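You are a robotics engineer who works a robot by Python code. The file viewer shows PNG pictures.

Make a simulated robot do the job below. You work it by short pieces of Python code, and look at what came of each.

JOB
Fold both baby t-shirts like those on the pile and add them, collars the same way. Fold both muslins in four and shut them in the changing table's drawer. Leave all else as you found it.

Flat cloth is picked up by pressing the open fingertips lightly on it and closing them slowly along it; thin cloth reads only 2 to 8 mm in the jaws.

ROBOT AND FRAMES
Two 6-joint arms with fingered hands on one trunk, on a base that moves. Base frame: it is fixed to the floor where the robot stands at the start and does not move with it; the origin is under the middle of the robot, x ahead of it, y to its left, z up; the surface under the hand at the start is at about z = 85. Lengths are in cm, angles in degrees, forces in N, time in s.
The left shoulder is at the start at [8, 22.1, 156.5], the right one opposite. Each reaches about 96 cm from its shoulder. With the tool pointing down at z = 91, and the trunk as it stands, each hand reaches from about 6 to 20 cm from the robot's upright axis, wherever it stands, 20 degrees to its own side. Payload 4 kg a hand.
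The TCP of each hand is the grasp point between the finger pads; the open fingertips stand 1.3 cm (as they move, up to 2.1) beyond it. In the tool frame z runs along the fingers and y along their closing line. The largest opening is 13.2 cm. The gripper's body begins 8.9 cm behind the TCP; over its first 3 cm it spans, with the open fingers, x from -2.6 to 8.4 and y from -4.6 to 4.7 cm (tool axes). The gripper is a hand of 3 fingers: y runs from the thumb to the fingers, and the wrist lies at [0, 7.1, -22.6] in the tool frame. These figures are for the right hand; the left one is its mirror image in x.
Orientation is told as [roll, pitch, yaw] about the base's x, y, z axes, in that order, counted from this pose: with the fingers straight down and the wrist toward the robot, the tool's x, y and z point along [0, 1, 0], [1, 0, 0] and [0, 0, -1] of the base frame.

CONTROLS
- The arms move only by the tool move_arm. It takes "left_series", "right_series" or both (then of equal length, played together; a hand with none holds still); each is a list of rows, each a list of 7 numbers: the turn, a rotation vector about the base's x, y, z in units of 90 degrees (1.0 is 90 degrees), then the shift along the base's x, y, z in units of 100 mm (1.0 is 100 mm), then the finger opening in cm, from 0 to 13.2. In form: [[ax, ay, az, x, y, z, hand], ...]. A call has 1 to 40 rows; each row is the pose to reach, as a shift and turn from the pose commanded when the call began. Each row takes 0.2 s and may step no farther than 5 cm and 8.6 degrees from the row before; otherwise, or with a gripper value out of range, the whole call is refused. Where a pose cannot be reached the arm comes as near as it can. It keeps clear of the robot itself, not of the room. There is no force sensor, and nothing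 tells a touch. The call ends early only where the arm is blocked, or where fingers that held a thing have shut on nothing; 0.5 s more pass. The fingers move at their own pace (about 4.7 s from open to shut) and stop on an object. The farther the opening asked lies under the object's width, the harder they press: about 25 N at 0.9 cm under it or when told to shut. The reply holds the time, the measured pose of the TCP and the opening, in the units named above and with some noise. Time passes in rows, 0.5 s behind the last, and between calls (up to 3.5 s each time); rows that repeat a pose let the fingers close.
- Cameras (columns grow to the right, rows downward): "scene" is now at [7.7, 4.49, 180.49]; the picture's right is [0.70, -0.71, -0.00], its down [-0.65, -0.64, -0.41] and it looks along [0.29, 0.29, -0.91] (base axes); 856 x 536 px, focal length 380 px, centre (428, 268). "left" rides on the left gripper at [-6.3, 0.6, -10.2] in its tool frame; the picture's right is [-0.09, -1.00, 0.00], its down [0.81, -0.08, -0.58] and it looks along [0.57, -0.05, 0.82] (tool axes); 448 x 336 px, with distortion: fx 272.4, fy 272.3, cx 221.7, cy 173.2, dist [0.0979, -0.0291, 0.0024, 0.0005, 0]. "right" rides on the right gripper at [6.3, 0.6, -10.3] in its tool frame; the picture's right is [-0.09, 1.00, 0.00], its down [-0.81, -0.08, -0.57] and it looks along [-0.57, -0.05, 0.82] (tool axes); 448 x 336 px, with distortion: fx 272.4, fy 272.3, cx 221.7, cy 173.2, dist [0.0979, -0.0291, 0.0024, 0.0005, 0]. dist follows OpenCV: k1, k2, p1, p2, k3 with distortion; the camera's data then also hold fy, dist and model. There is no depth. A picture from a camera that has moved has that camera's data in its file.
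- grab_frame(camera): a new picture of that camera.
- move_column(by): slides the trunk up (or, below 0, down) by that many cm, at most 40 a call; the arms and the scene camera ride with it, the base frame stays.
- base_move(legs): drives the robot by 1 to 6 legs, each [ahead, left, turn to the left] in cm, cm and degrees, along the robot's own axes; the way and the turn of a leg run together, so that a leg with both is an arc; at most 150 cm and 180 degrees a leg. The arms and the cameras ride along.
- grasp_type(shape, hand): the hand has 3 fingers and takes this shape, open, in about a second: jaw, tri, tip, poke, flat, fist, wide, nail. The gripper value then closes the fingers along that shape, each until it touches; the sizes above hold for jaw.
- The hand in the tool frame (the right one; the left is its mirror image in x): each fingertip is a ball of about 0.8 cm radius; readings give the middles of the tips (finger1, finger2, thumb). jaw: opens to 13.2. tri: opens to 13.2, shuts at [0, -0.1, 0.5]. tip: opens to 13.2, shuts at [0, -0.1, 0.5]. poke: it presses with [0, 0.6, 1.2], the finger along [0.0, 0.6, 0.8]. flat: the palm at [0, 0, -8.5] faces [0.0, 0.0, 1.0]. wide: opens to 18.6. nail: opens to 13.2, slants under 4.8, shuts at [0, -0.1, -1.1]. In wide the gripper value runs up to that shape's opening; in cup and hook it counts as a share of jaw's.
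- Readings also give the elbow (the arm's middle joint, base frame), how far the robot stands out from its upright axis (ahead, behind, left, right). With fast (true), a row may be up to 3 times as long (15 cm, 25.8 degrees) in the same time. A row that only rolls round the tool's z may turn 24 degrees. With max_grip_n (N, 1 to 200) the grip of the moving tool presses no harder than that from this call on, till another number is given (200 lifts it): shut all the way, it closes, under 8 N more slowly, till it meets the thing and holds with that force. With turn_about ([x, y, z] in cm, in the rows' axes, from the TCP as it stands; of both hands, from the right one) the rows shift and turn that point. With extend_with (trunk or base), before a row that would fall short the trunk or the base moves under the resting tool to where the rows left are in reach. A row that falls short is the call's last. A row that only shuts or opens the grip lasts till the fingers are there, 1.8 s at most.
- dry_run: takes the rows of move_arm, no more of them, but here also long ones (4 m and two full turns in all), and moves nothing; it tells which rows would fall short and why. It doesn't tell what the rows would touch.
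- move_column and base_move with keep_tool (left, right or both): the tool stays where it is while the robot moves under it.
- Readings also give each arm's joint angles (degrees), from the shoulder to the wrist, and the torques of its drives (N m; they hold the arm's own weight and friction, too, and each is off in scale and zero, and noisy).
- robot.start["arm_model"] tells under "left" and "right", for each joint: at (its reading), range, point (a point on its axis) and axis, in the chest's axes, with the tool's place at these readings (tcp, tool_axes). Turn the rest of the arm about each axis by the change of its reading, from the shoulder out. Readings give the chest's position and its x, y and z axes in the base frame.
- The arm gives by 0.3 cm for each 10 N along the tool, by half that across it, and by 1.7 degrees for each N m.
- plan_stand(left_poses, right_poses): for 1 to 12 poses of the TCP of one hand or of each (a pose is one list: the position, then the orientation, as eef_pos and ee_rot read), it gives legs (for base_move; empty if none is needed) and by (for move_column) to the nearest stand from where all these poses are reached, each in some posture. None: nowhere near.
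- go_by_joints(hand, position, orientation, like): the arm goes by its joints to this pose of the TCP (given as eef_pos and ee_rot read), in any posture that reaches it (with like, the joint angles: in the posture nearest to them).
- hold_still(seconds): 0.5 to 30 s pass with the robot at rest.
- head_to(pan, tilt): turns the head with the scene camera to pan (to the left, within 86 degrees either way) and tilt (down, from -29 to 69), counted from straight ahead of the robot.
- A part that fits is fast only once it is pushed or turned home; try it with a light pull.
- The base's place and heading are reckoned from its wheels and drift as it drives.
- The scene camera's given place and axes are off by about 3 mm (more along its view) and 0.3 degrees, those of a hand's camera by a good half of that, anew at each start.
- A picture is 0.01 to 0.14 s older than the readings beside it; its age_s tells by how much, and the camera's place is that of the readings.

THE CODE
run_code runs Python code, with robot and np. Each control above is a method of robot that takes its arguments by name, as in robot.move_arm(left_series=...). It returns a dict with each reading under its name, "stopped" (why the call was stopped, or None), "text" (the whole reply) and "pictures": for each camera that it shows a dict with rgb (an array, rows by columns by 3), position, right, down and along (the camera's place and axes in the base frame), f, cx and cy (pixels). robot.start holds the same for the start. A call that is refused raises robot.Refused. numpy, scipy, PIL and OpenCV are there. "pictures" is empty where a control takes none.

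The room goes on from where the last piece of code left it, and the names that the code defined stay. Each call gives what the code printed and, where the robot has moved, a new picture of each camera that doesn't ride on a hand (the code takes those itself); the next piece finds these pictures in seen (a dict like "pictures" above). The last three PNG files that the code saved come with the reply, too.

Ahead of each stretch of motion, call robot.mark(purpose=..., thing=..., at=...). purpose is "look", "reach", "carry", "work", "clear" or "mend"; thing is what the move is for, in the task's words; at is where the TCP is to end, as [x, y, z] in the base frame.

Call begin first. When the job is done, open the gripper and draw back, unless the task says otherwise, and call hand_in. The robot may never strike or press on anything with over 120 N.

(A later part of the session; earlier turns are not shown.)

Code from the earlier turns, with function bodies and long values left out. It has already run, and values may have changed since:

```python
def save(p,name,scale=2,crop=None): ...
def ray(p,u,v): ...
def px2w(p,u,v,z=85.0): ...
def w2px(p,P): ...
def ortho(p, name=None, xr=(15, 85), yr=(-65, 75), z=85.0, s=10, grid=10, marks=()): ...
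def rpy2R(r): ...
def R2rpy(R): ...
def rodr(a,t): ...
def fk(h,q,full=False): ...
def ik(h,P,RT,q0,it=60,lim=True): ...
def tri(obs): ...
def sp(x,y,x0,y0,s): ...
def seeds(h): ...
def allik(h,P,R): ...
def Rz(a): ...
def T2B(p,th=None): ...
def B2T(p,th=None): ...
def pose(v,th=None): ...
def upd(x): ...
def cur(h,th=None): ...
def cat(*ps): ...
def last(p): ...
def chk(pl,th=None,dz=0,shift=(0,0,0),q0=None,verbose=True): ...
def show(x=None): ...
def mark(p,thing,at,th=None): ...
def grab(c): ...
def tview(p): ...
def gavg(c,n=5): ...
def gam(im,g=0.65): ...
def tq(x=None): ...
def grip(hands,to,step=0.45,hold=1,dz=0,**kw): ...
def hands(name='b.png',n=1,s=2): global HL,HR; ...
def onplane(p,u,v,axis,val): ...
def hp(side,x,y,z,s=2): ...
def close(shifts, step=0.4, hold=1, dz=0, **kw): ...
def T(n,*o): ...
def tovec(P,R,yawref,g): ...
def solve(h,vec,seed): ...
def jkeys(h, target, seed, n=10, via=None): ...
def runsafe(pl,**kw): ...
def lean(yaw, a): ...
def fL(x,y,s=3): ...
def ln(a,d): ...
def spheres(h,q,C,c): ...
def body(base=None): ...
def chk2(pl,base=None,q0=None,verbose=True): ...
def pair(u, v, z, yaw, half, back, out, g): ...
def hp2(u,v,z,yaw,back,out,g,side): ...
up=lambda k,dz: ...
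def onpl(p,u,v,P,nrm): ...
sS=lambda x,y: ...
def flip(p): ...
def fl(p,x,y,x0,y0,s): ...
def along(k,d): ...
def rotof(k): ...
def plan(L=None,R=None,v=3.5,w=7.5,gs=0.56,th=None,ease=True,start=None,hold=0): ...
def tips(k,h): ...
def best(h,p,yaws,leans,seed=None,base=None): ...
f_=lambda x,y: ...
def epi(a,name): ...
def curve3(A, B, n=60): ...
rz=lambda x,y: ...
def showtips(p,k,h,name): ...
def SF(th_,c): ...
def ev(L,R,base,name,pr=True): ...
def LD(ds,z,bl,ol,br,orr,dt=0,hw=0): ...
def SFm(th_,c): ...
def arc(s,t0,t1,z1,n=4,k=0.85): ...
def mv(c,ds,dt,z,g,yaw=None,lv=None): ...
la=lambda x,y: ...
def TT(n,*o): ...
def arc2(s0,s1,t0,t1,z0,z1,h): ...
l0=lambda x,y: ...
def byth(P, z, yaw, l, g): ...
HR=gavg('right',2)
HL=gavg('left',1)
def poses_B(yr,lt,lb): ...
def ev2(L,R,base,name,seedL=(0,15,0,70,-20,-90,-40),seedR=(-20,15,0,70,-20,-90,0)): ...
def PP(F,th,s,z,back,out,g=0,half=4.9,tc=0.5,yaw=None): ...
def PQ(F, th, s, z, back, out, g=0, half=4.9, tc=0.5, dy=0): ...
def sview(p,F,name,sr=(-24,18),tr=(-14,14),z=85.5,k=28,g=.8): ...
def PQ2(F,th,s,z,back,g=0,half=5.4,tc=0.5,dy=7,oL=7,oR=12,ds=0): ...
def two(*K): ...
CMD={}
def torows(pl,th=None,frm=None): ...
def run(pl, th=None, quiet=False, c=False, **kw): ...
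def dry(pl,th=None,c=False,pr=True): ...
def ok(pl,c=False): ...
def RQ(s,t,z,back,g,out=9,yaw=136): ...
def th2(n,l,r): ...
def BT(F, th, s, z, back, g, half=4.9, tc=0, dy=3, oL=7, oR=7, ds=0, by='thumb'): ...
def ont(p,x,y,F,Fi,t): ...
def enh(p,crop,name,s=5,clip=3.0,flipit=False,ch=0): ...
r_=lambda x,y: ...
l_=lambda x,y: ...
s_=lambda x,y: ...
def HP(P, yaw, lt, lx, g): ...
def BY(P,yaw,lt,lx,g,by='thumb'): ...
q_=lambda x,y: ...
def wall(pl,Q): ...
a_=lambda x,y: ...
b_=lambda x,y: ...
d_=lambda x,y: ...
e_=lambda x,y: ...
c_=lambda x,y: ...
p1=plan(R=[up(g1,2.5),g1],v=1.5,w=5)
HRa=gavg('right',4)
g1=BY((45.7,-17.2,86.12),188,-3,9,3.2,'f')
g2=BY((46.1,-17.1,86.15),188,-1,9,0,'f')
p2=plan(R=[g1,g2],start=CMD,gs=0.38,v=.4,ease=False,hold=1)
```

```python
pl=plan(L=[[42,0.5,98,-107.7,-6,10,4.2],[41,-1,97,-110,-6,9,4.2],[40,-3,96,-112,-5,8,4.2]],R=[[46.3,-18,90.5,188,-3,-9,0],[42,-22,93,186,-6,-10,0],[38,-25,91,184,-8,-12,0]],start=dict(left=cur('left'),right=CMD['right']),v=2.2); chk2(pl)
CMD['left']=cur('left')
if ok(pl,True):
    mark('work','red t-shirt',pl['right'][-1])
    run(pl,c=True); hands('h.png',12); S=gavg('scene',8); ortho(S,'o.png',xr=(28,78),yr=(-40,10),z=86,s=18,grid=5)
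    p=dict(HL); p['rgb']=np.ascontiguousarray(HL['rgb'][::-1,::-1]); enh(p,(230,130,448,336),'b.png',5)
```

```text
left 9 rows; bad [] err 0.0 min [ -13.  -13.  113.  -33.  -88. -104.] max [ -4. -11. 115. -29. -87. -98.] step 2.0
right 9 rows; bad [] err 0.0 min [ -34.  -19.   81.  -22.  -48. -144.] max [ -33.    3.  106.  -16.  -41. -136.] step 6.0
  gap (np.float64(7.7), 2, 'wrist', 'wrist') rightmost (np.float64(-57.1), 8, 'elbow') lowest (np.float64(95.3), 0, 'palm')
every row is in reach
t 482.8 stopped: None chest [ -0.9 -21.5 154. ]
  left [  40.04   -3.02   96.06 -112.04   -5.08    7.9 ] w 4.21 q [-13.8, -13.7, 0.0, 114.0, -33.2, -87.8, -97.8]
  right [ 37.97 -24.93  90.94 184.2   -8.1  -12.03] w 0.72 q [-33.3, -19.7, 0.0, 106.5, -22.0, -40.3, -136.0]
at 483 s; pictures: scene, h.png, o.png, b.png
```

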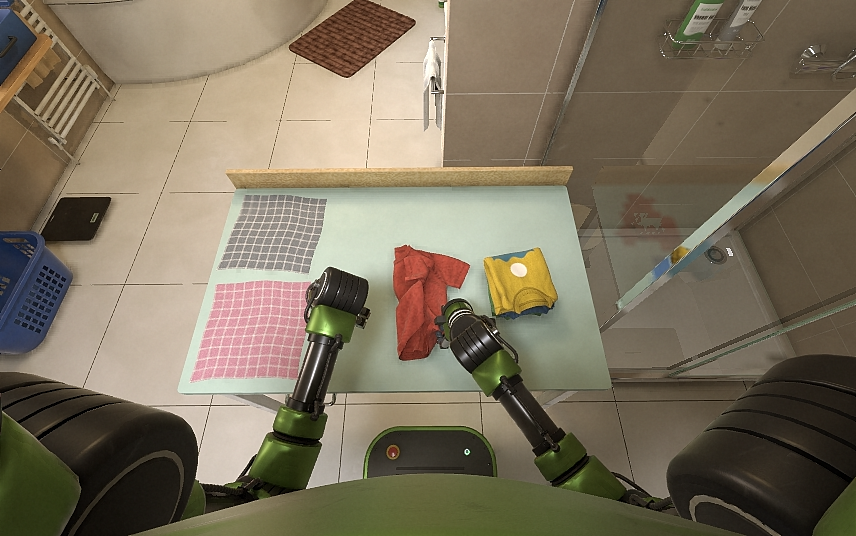

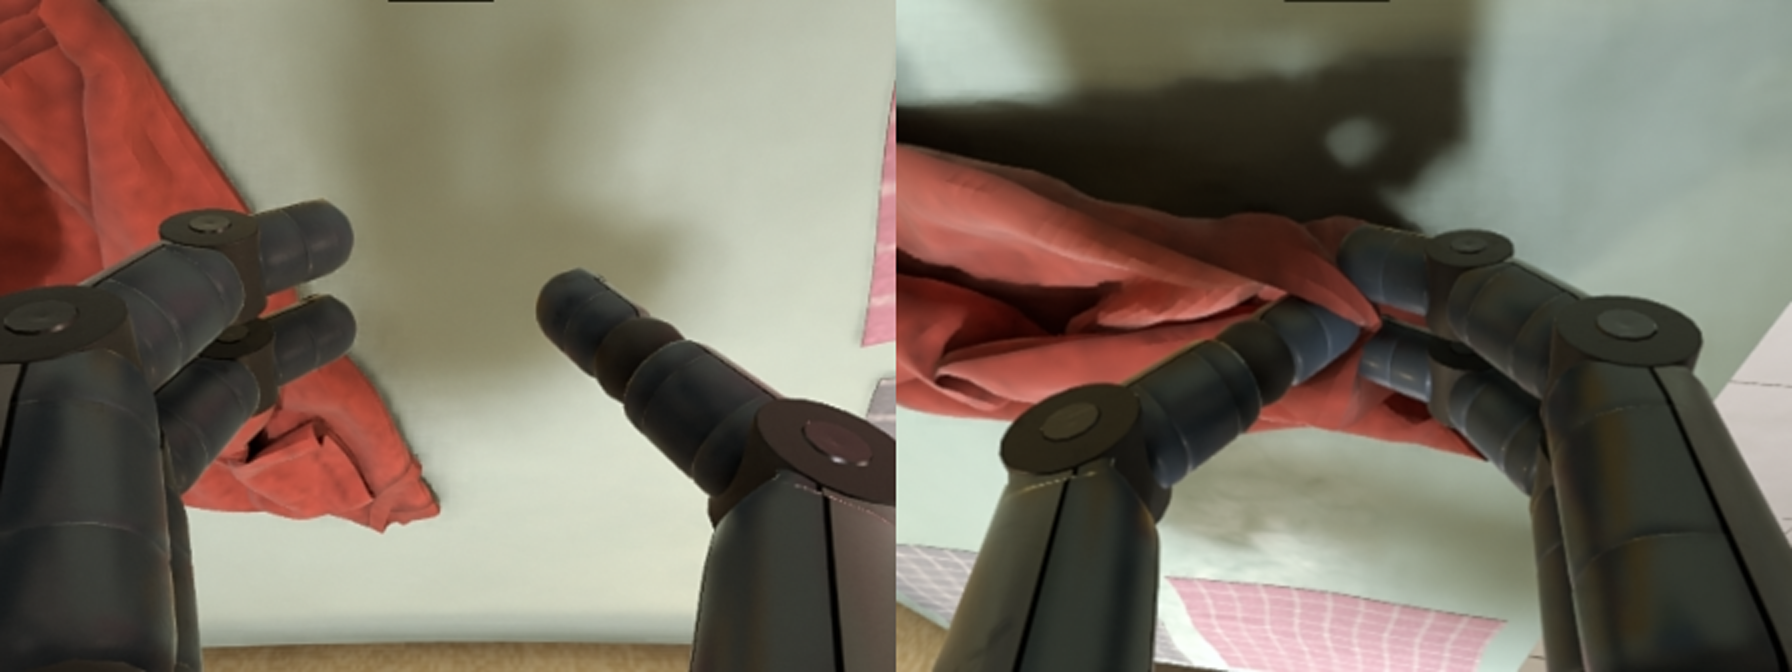

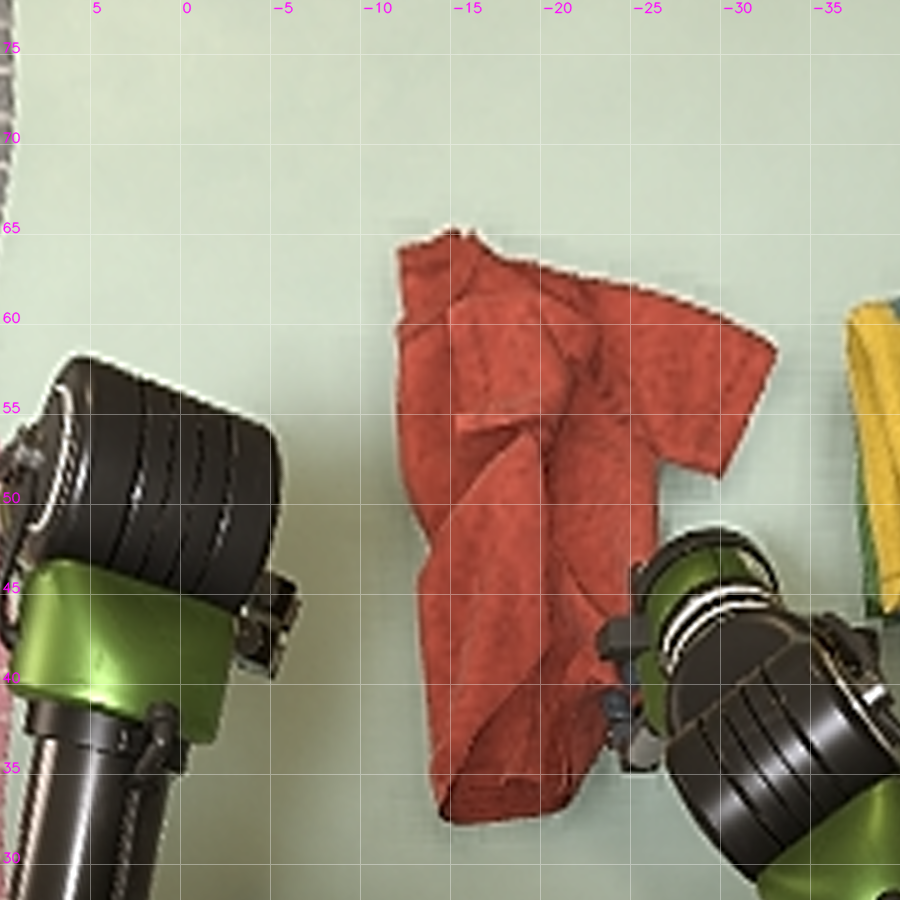

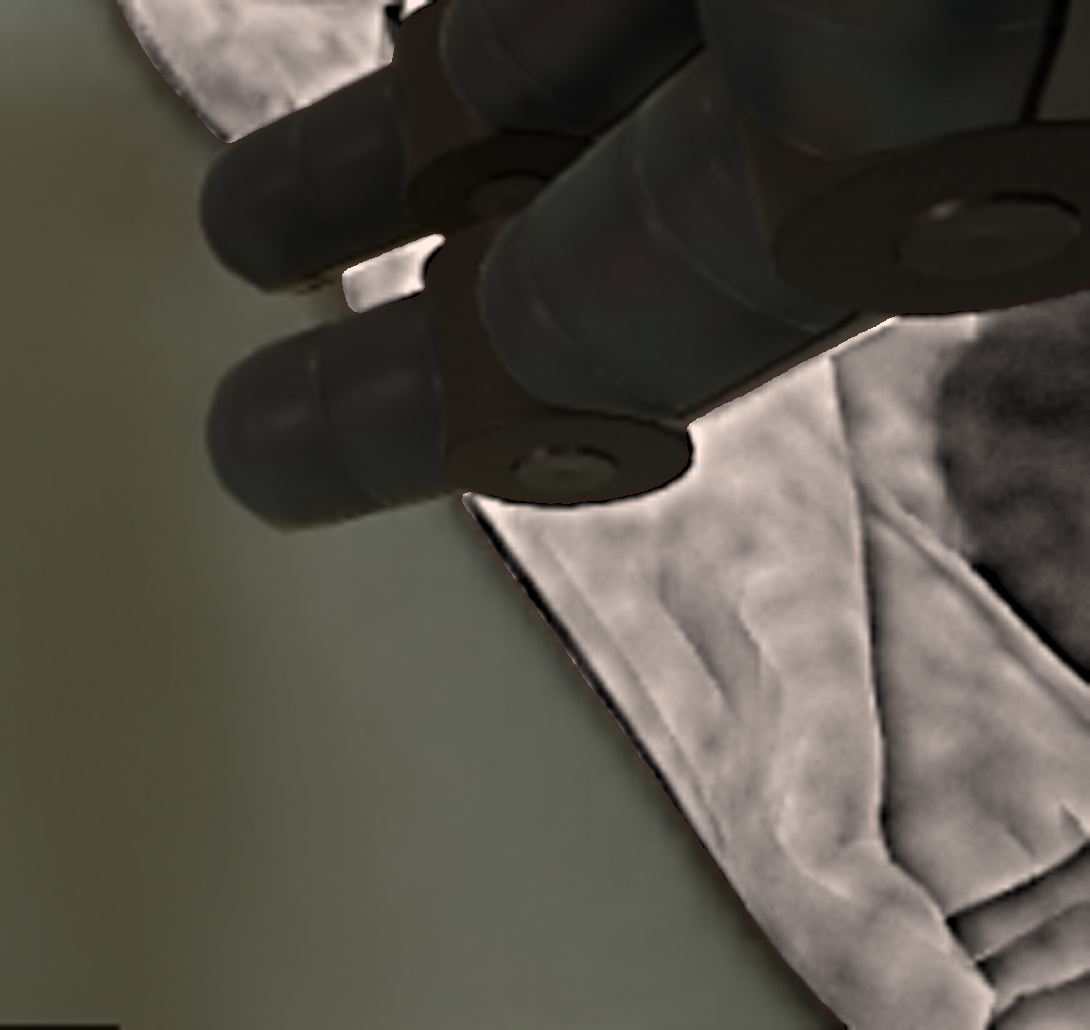

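```python
pl=plan(L=[[35,-11,96,-115,-3,12,5]],v=2.5); chk2(pl)
if ok(pl):
    mark('reach','red t-shirt',[35,-14,87])
    HL0=HL; run(pl); hands('h.png',16); S=gavg('scene',12); save(gam(S['rgb'],.8),'a.png',10,crop=(380,280,470,370))
    p=dict(HL); p['rgb']=np.ascontiguousarray(HL['rgb'][::-1,::-1]); enh(p,(170,60,448,336),'b.png',4)
```

```text
left 6 rows; bad [] err 0.0 min [-28. -17. 114. -33. -94. -97.] max [-15. -14. 117. -31. -88. -88.] step 3.0
  gap (np.float64(5.5), 5, 'wrist', 'wrist') rightmost (np.float64(-57.3), 5, 'elbow') lowest (np.float64(98.1), 0, 'cam')
every row is in reach
t 485.1 stopped: None chest [ -0.9 -21.5 154. ]
  left [  35.    -11.03   95.97 -115.05   -2.79   12.04] w 5.0 q [-28.8, -16.7, 0.0, 116.8, -30.9, -94.4, -87.4]
  right [ 37.97 -24.92  90.94 184.2   -8.1  -12.03] w 0.72 q [-33.3, -19.7, 0.0, 106.5, -22.0, -40.3, -135.9]
at 485 s; pictures: scene, h.png, a.png, b.png
```

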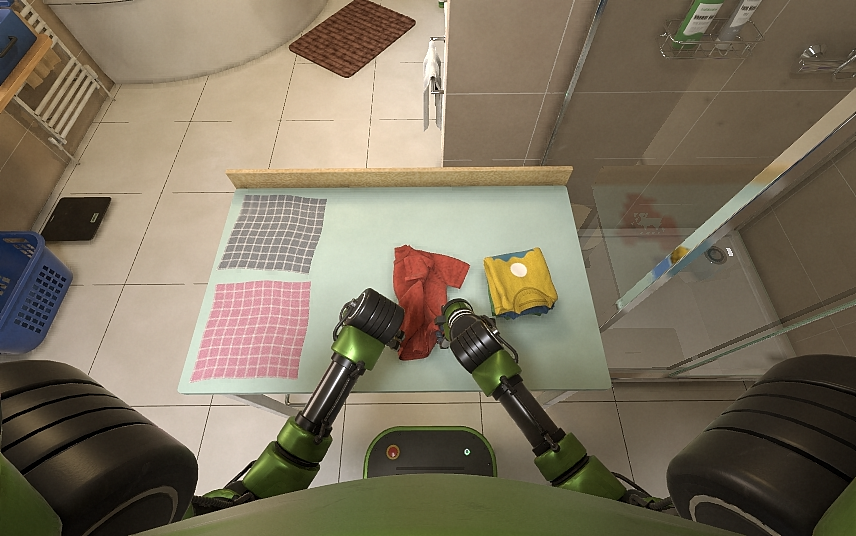

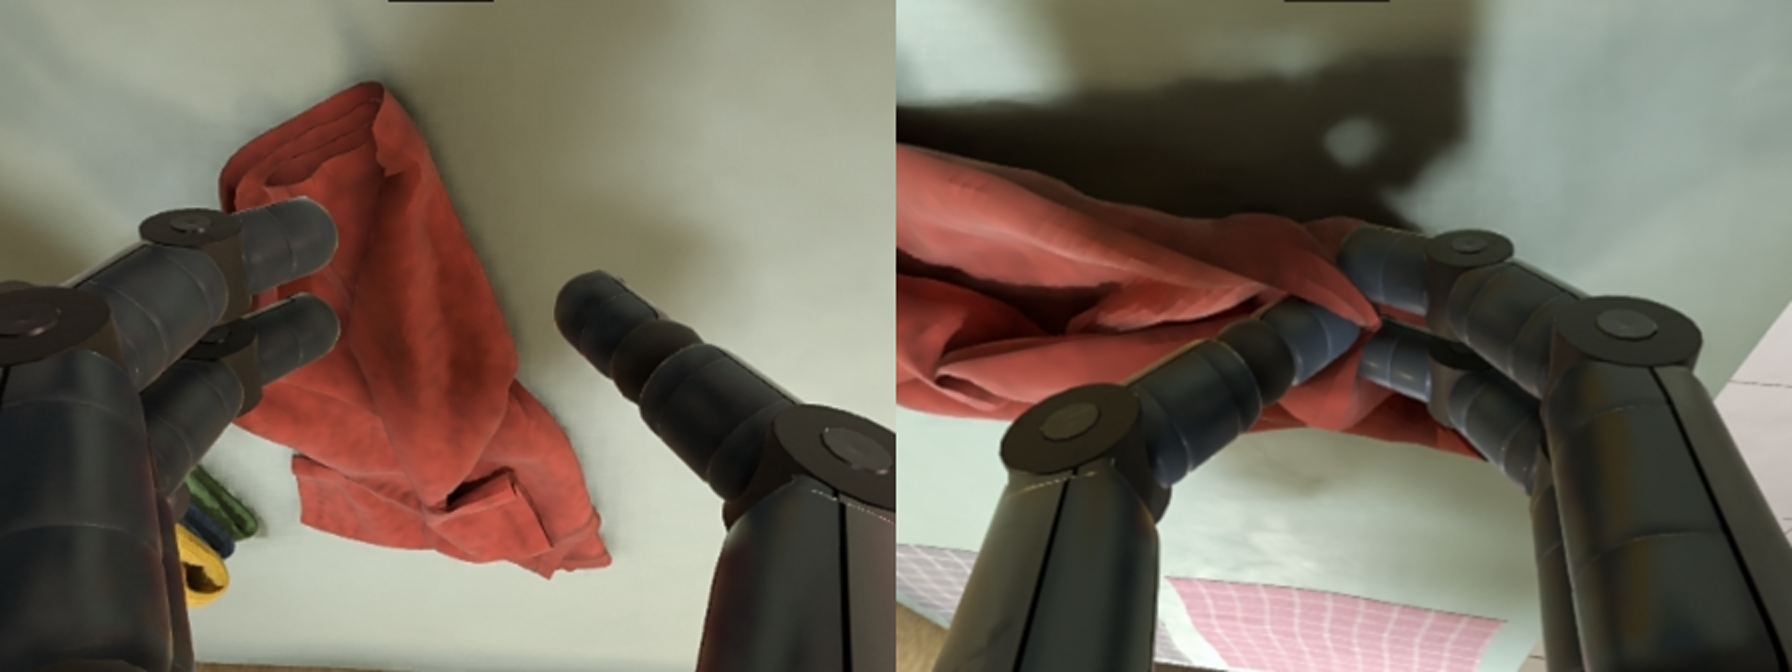

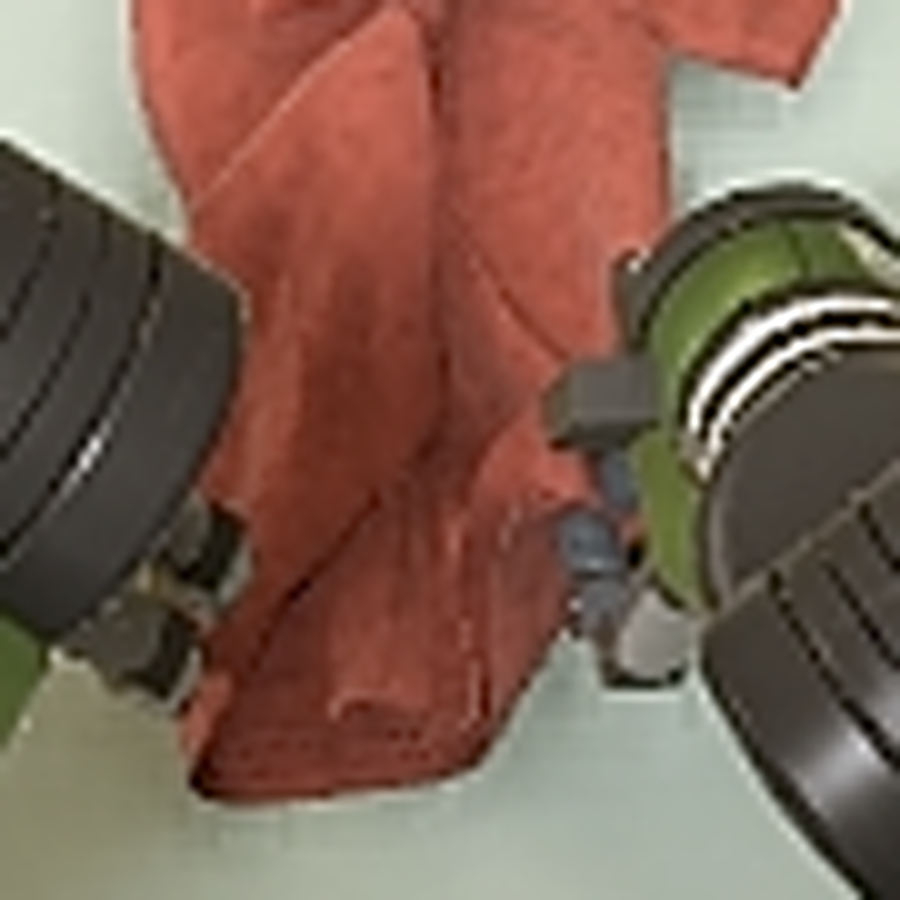

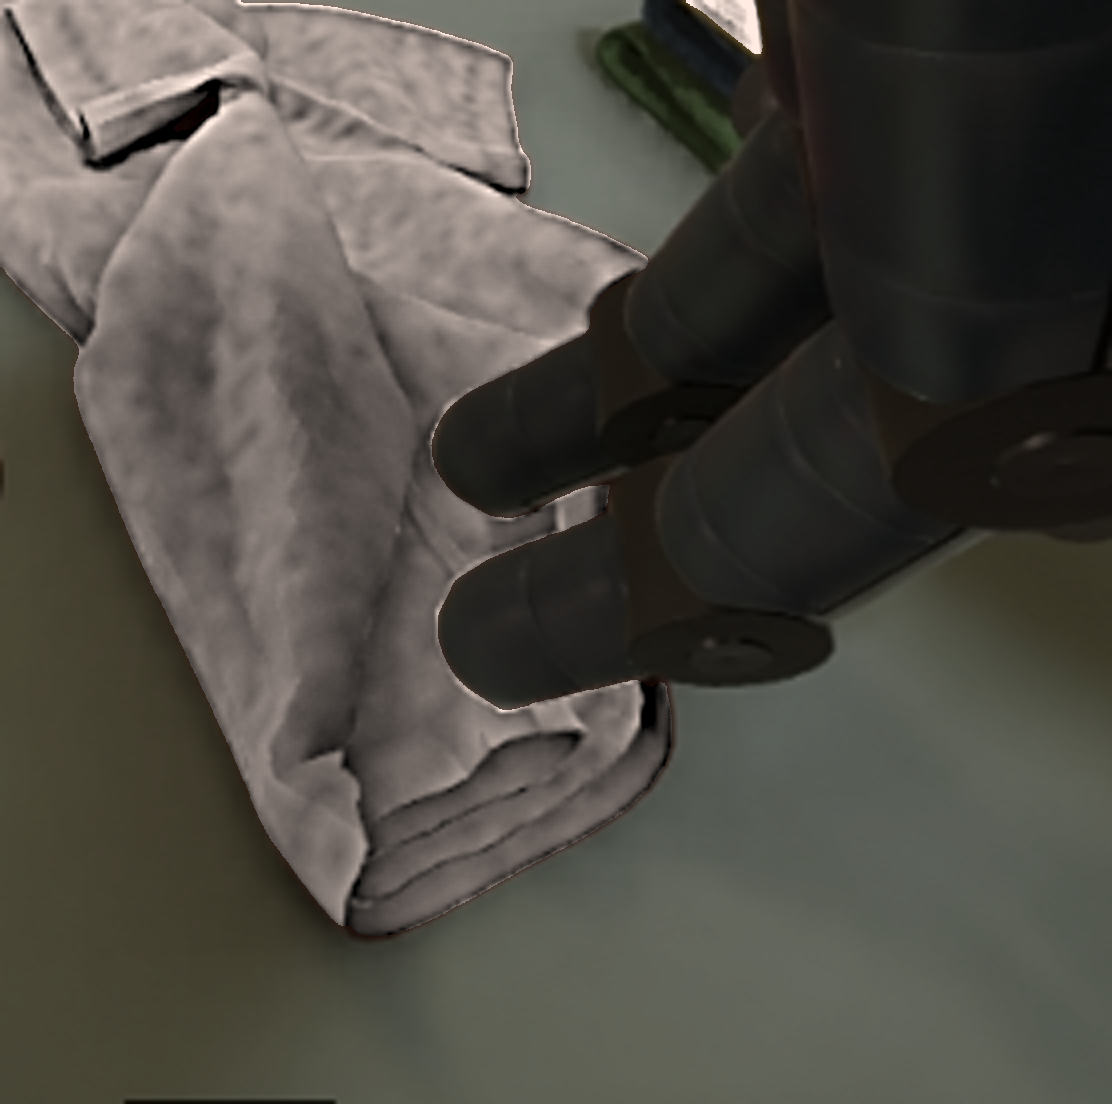

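```python
pl=plan(L=[[36,-14.3,92.5,-103,0,12,4.2]],R=[[38,-25.5,90.5,184,-6,-22,0]],v=2,w=4); chk2(pl)
if ok(pl):
    mark('reach','red t-shirt',[36,-14.5,88])
    HL0=HL; run(pl); hands('h.png',20)
    p=dict(HL); p['rgb']=np.ascontiguousarray(HL['rgb'][::-1,::-1]); enh(p,(120,60,370,320),'b.png',5)
```

```text
left 5 rows; bad [] err 0.0 min [ -31.  -15.  105.  -30. -101.  -86.] max [-29.  -9. 115. -28. -95. -75.] step 4.0
right 5 rows; bad [] err 0.0 min [ -32.  -21.  105.  -19.  -39. -153.] max [ -24.  -19.  106.    0.  -33. -138.] step 6.0
  gap (np.float64(5.0), 2, 'wrist', 'wrist') rightmost (np.float64(-57.1), 0, 'elbow') lowest (np.float64(96.0), 4, 'cam')
every row is in reach
t 487.3 stopped: None chest [ -0.9 -21.6 154. ]
  left [  35.93  -14.2    92.45 -103.     -0.11   12.24] w 4.28 q [-31.4, -9.6, 0.0, 105.3, -28.0, -101.3, -74.7]
  right [ 38.04 -25.58  90.49 183.85  -6.21 -22.14] w 0.68 q [-23.3, -21.3, 0.0, 105.4, 0.8, -32.5, -153.0]
at 487 s; pictures: scene, h.png, b.png
```

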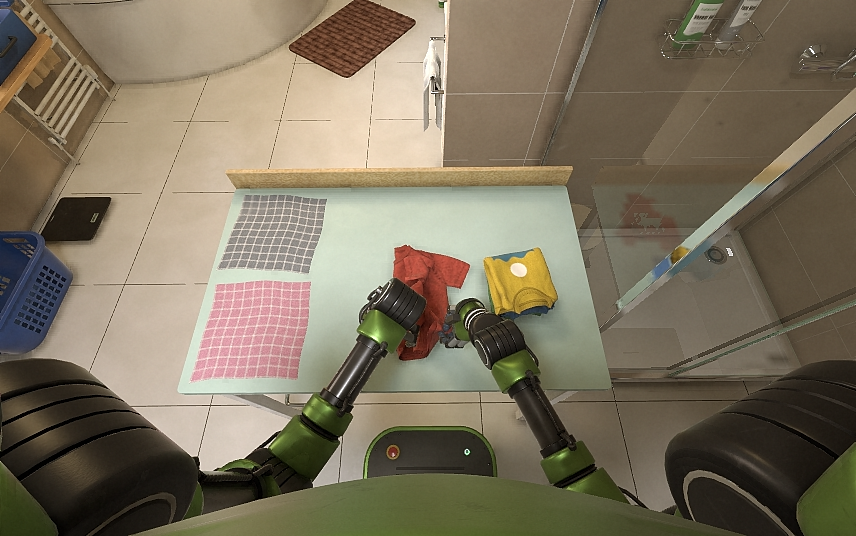

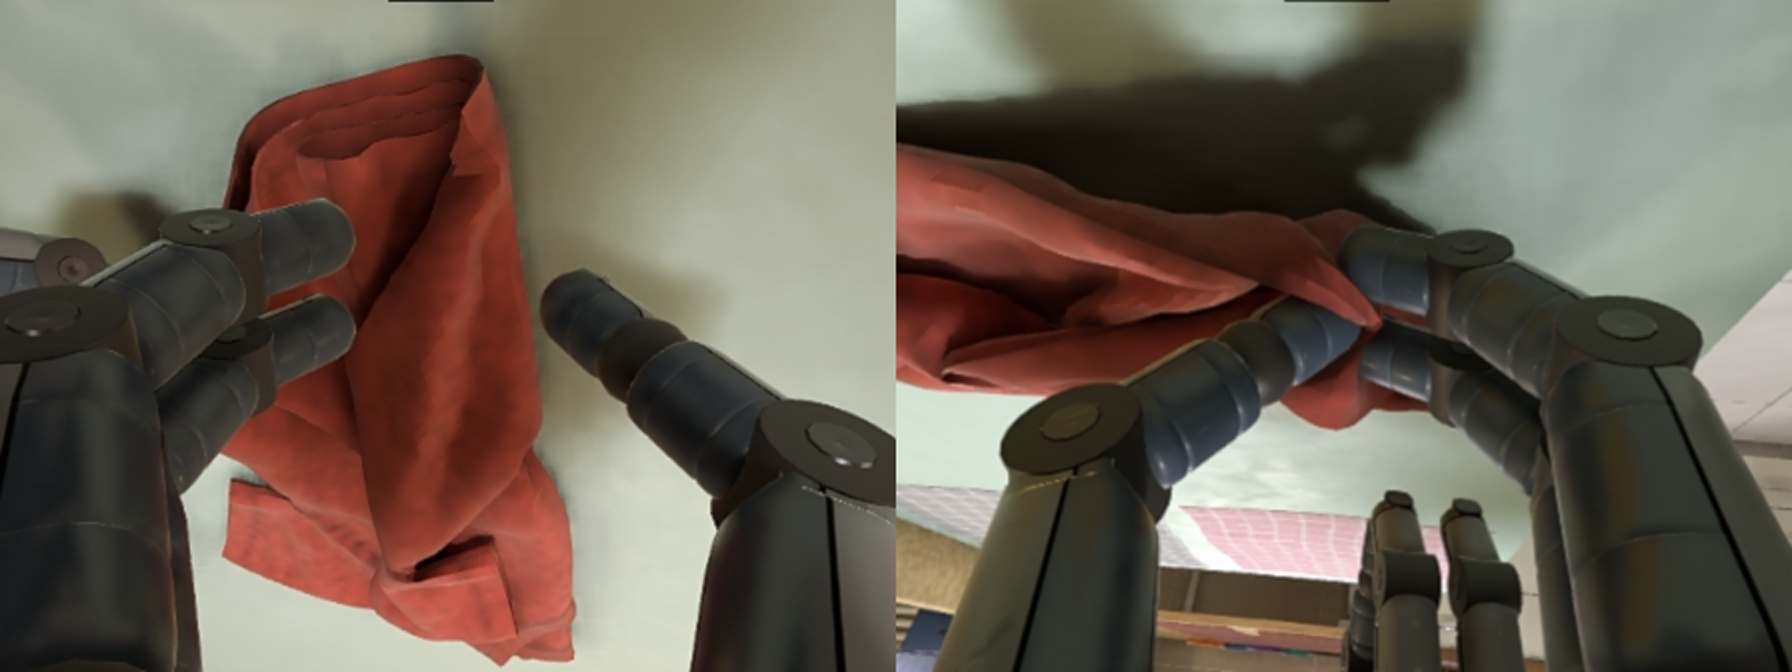

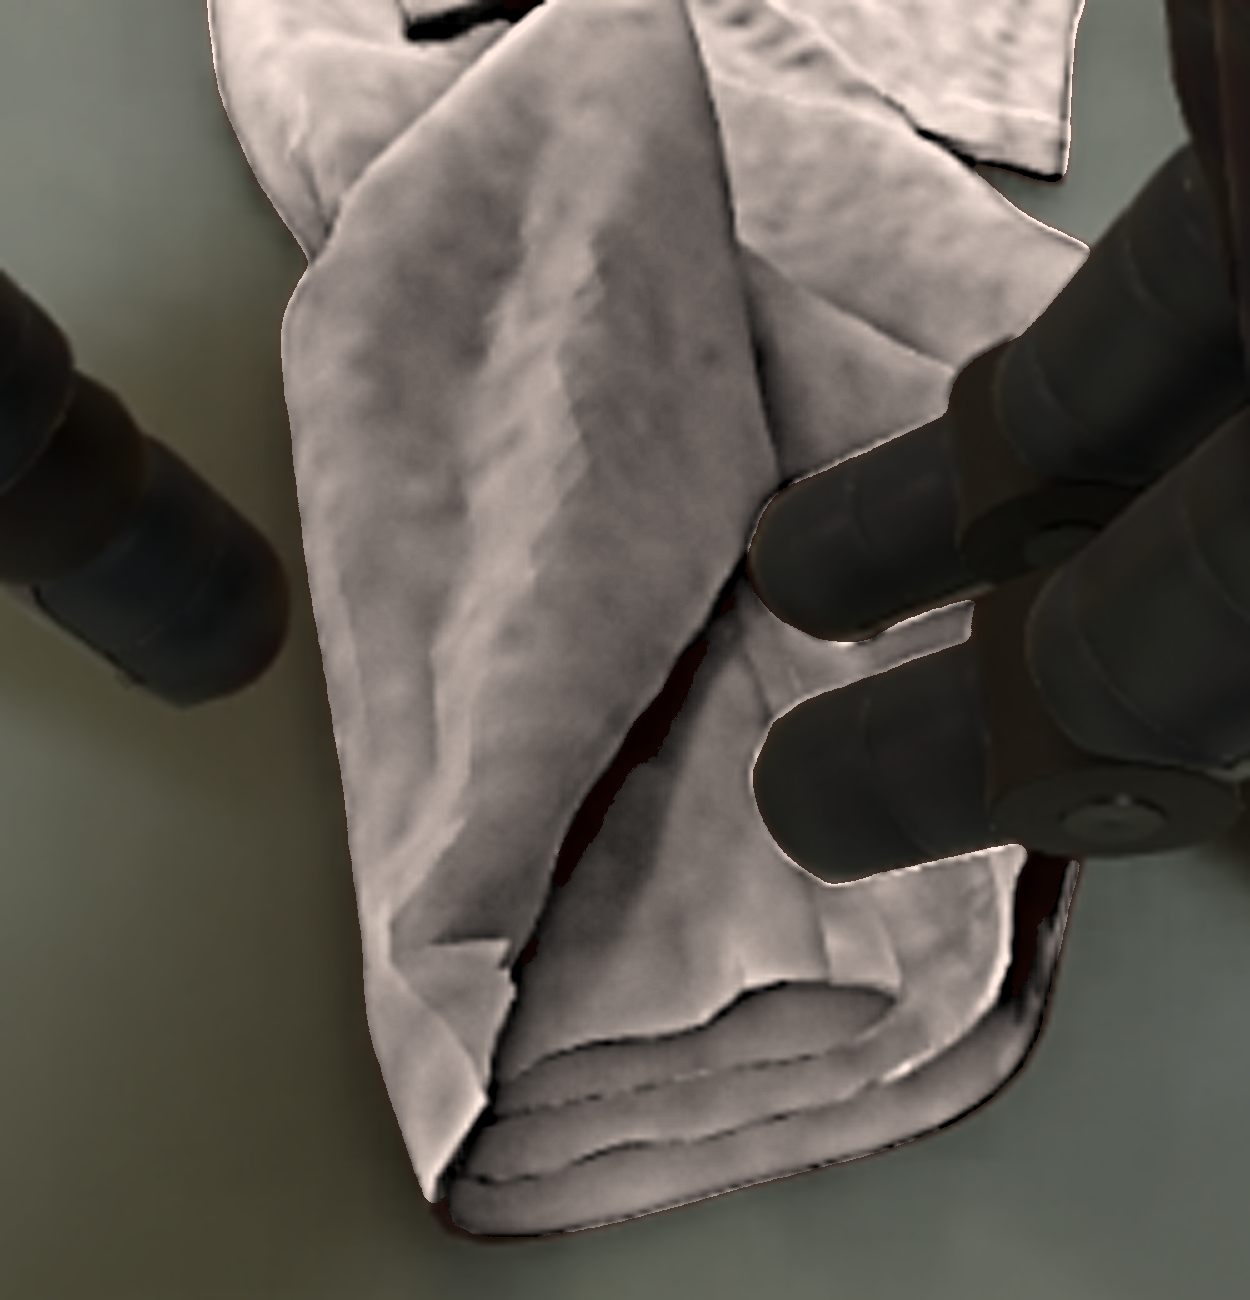

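```python
a_=lambda x,y:fl(HL0,x,y,170,60,4); b_=lambda x,y:fl(HL,x,y,120,60,5)
T('tip',a_(345,752),b_(512,942)); T('tip2',a_(368,850),b_(488,1100)); T('loop',a_(582,733),b_(897,997)); T('foldc',a_(345,925),b_(430,1198)); T('kink',a_(487,752),b_(745,985)); T('knee',a_(412,420),b_(778,470)); T('notch',a_(82,348),b_(312,265))
for n,(xy,z) in dict(l1a=((470,1238),85.1),l1b=((950,1125),85.2),l1c=((1050,1000),86),l2a=((460,1180),85.3),l2b=((880,1082),85.5),l2c=((1005,960),86.5),l3a=((495,1115),85.6),l4a=((515,1075),85.9)).items(): print(n,px2w(*b_(*xy),z).round(1))
print(tips(cur('right'),'right'))
```

```text
tip [ 34.5 -14.9  87.5] [array([-0.2, -0.5]), array([0.1, 0.7])]
tip2 [ 32.8 -14.3  88.1] [array([-0. , -0.1]), array([0. , 0.1])]
loop [ 33.4 -18.9  88.3] [array([-0.3, -0.6]), array([0.2, 0.8])]
foldc [ 32.1 -13.8  87.1] [array([0.3, 0.6]), array([-0.1, -0.8])]
kink [ 34.  -17.7  87.1] [array([-0.1, -0.1]), array([0. , 0.2])]
knee [ 42.  -20.4  86.7] [array([ 0.1, -0.5]), array([-0.2,  0.6])]
notch [ 45.7 -13.2  86.8] [array([-0.1,  0.4]), array([ 0.2, -0.4])]
l1a [ 32.  -14.6  85.1]
l1b [ 32.6 -20.8  85.2]
l1c [ 33.8 -22.2  86. ]
l2a [ 32.6 -14.5  85.3]
l2b [ 33.1 -19.8  85.5]
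l2c [ 34.2 -21.5  86.5]
l3a [ 33.1 -14.9  85.6]
l4a [ 33.5 -15.1  85.9]
[[ 37.4 -26.5  89.5]
 [ 37.2 -24.3  90.4]
 [ 38.9 -25.4  90.2]]
at 487 s; pictures: none, as the robot has not moved
```

```python
g1=BY((37.3,-17.8,86.35),-178,3,-5,3.5); print(np.round(g1,1),tips(g1,'left'))
pl=plan(L=[[35.3,-16,92.5,-140,0,9,3.8],up(g1,3.5),g1],v=1.8,w=7); chk2(pl)
if ok(pl):
    mark('reach','red t-shirt',g1)
    n=len(pl['left']); run(pl); tq(); hands('h.png',6); save(gam(HL['rgb'],.65),'a.png',3)
```

```text
[  34.7  -17.8   86.9 -178.     2.8    5.1    3.5] [[ 32.2 -19.2  86.6]
 [ 32.1 -16.8  86.4]
 [ 37.3 -17.8  86.4]]
left 15 rows; bad [] err 0.0 min [ -37.  -16.  100.  -32.  -99. -133.] max [-31. -10. 109. -22. -54. -77.] step 7.0
  gap (np.float64(3.2), 11, 'box', 'box') rightmost (np.float64(-56.6), 0, 'elbow') lowest (np.float64(94.5), 14, 'palm')
every row is in reach
t 490.6 stopped: None chest [ -0.9 -21.6 154. ]
  left [  34.7   -17.84   86.98 -178.17    2.84    5.09] w 3.53 q [-37.2, -15.5, 0.0, 100.1, -23.7, -54.3, -130.3]
  right [ 38.03 -25.58  90.5  183.85  -6.21 -22.14] w 0.68 q [-23.3, -21.2, 0.0, 105.4, 0.8, -32.5, -153.0]
    left tq [0.11, 3.24, 0.69, 9.43, -0.37, 0.39, 0.13] tips [[-1.18, 2.62, 0.59], [1.23, 2.57, 0.5], [0.0, -2.7, 0.36]]
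    right tq [0.01, 1.78, -0.62, 8.68, 0.12, 0.67, 0.06] tips [[1.23, 0.73, 0.35], [-1.17, 0.8, 0.27], [0.04, -0.49, 0.12]]
at 491 s; pictures: scene, h.png, a.png
```

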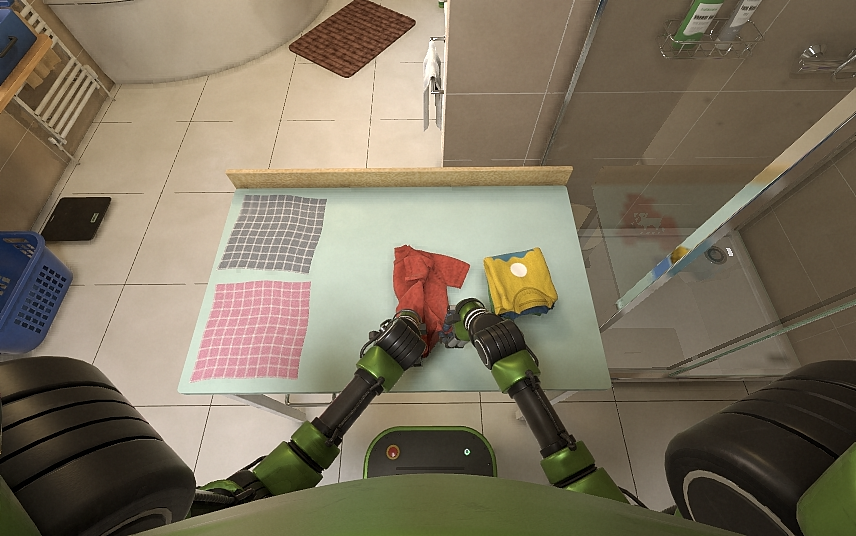

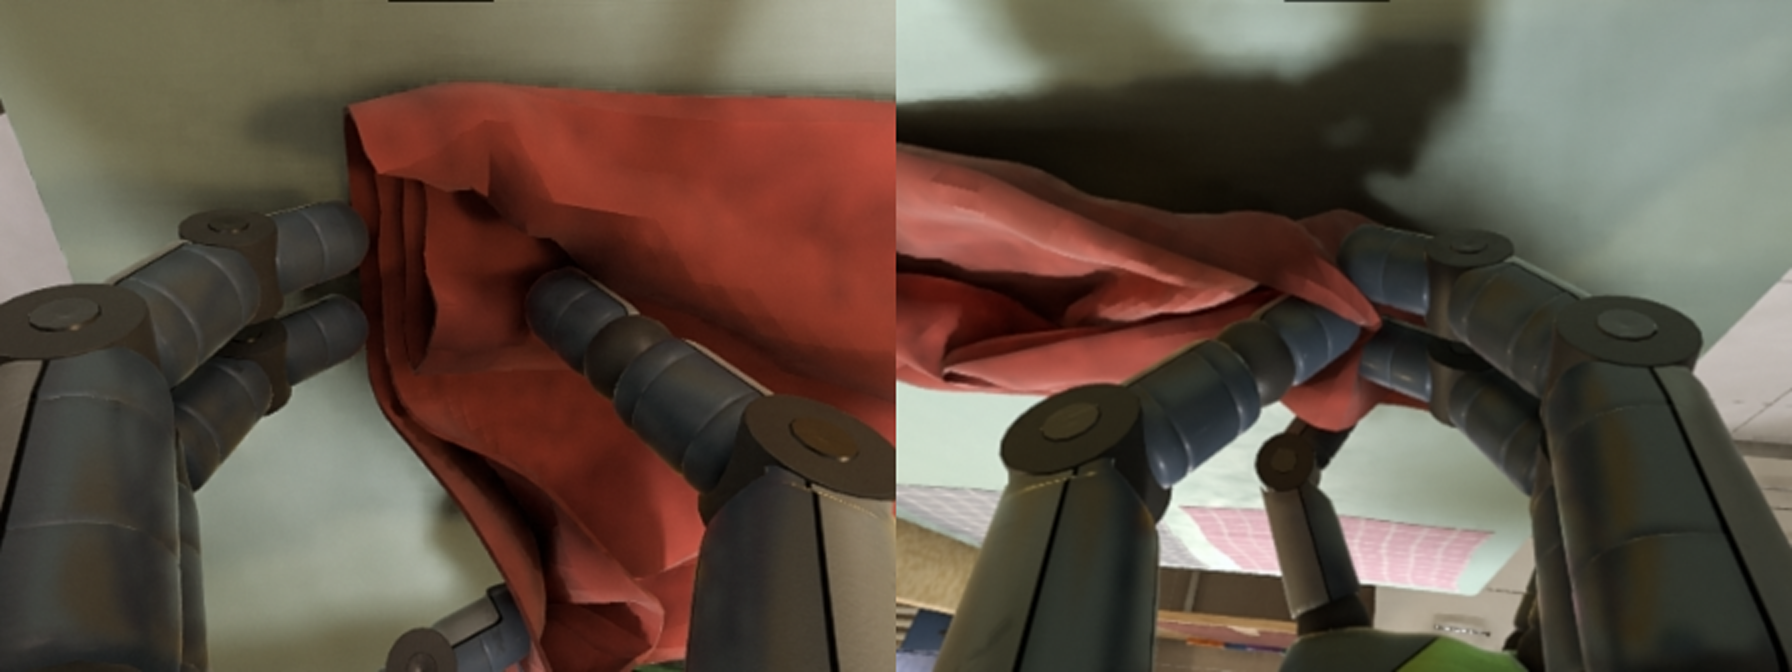

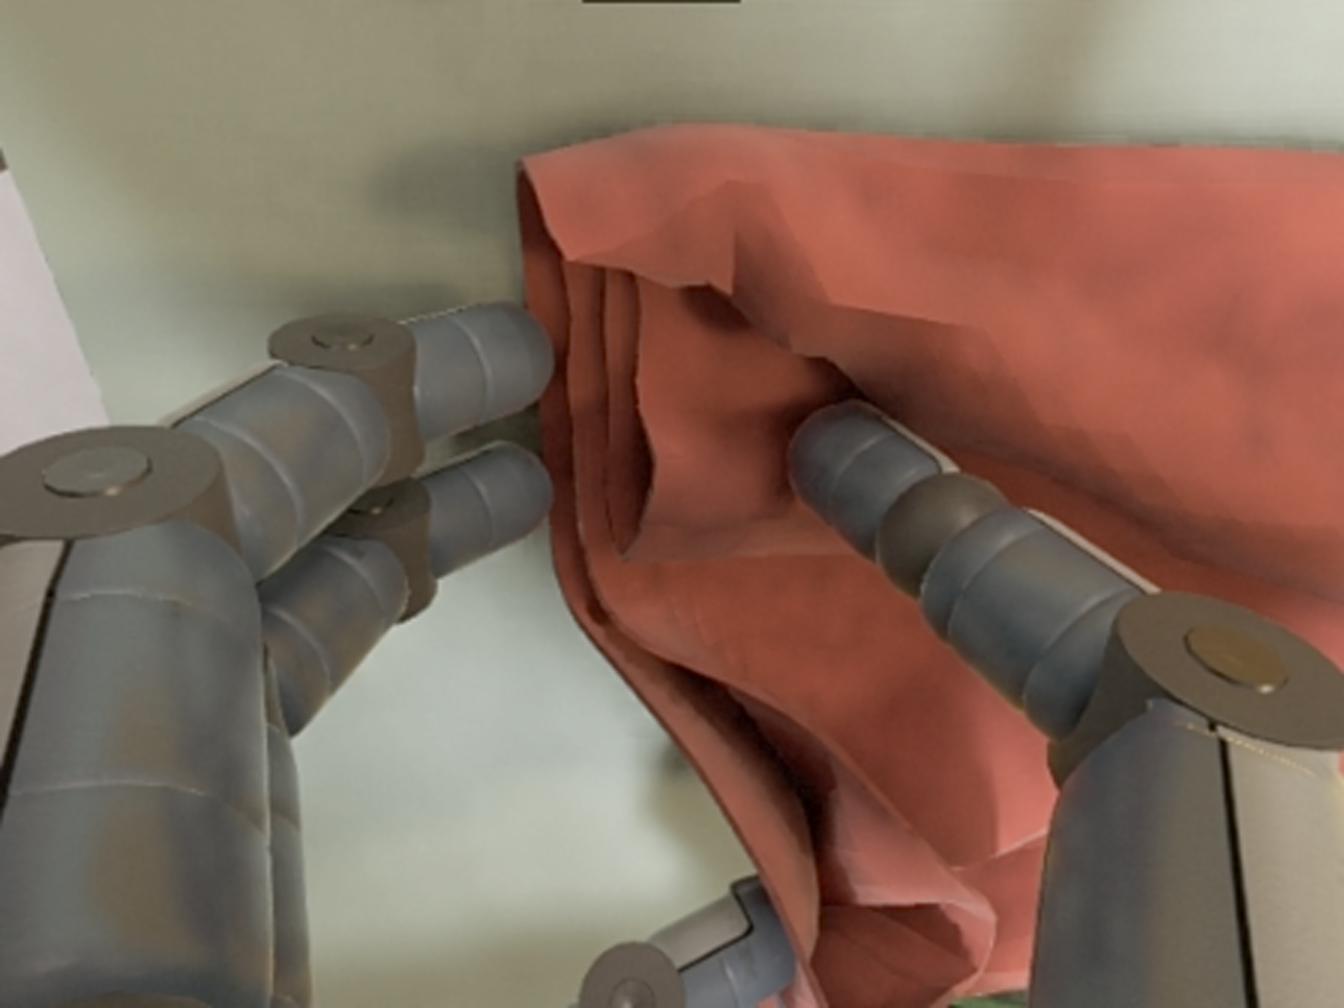

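```python
HL1=b_(0,0)[0]  # note: b_ reads the newest HL
n_=lambda x,y:(HL,*sp(x,y,0,0,3))
# older view (z=96) for the lower layers
print('L1'); curve3([n_(525,300),n_(545,480),n_(560,580)],[a_(370,938),a_(420,922),a_(500,885),a_(600,825),a_(660,775),a_(672,740)])
print('L2'); curve3([n_(568,300),n_(572,400),n_(578,500),n_(595,590)],[a_(360,903),a_(420,865),a_(490,845),a_(560,800),a_(620,760),a_(642,720)])
print('L3'); curve3([n_(603,300),n_(606,400),n_(610,500)],[a_(365,850),a_(440,820),a_(525,790),a_(570,755)])
print('L4'); curve3([n_(637,300),n_(637,400),n_(652,470)],[a_(375,820),a_(430,795),a_(470,778),a_(490,750),a_(540,733),a_(582,733)])
print(tips(cur('left'),'left'))
```

```text
L1
[ 32.2 -16.5  84.9] 0.3 1.3
[ 32.6 -19.9  85. ] 0.0 2.8
[ 33.  -21.7  85.6] 1.2 3.9
L2
[ 32.9 -16.2  85.4] 0.5 0.9
[ 33.  -18.1  84.9] 0.9 2.0
[ 33.2 -19.8  85.5] 0.4 3.1
[ 33.7 -21.4  86.2] 0.7 4.6
L3
[ 33.4 -16.   85.6] 0.5 0.4
[ 33.6 -17.8  85.3] 0.1 1.4
[ 33.8 -19.8  85.4] 0.3 2.6
L4
[ 33.9 -16.   85.4] 0.5 0.2
[ 34.1 -17.7  85.4] 0.1 1.6
[ 34.5 -18.9  85.5] 0.4 3.2
[[ 32.2 -19.2  86.7]
 [ 32.1 -16.8  86.5]
 [ 37.2 -17.8  86.4]]
at 491 s; pictures: none, as the robot has not moved
```

```python
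L=[BY((37.3,-16.8,86.25),-178,7,-5,3.9),BY((37.3,-12,86.15),-176,7,-4,3.9),BY((37.3,-6.8,86.0),-172,7,-3,3.9)]
c0=list(CMD['right']); R=[c0,[38,-25.5,89.2,184,-6,-20,0],[38,-25.5,88.2,184,-6,-18,0]]
pl=plan(L,R,start=CMD,v=1.2); chk2(pl)
if ok(pl,True):
    mark('work','red t-shirt',L[-1])
    run(pl,c=True); tq(); hands('h.png',6); S=gavg('scene',8); ortho(S,'o.png',xr=(25,70),yr=(-40,5),z=86,s=20,grid=5)
```

```text
left 11 rows; bad [] err 0.0 min [ -35.  -20.  100.  -20.  -56. -149.] max [ -16.  -15.  103.  -13.  -53. -135.] step 3.0
right 11 rows; bad [] err 0.0 min [ -27.  -21.  101.   -9.  -33. -153.] max [ -24.  -19.  105.    0.  -32. -146.] step 1.0
  gap (np.float64(4.2), 0, 'box', 'palm') rightmost (np.float64(-56.4), 10, 'elbow') lowest (np.float64(94.3), 9, 'palm')
every row is in reach
t 493.4 stopped: None chest [ -1.  -21.6 154. ]
  left [  34.68   -7.22   87.   -172.12    5.81    4.02] w 3.89 q [-17.1, -20.5, 0.0, 104.5, -14.2, -52.8, -148.4]
  right [ 37.92 -25.47  88.2  184.13  -5.91 -18.38] w 0.58 q [-26.4, -19.7, 0.0, 101.3, -7.6, -32.0, -146.6]
    left tq [1.0, -0.66, 0.42, 6.78, -0.74, -0.3, -0.07] tips [[-1.2, 2.68, 0.59], [1.23, 2.76, 0.55], [0.01, -2.86, 0.37]]
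    right tq [0.26, 0.86, 0.45, 8.79, -0.42, 0.41, -0.09] tips [[1.23, 0.62, 0.38], [-1.12, 0.73, 0.28], [0.04, -0.49, 0.12]]
at 494 s; pictures: scene, h.png, o.png
```

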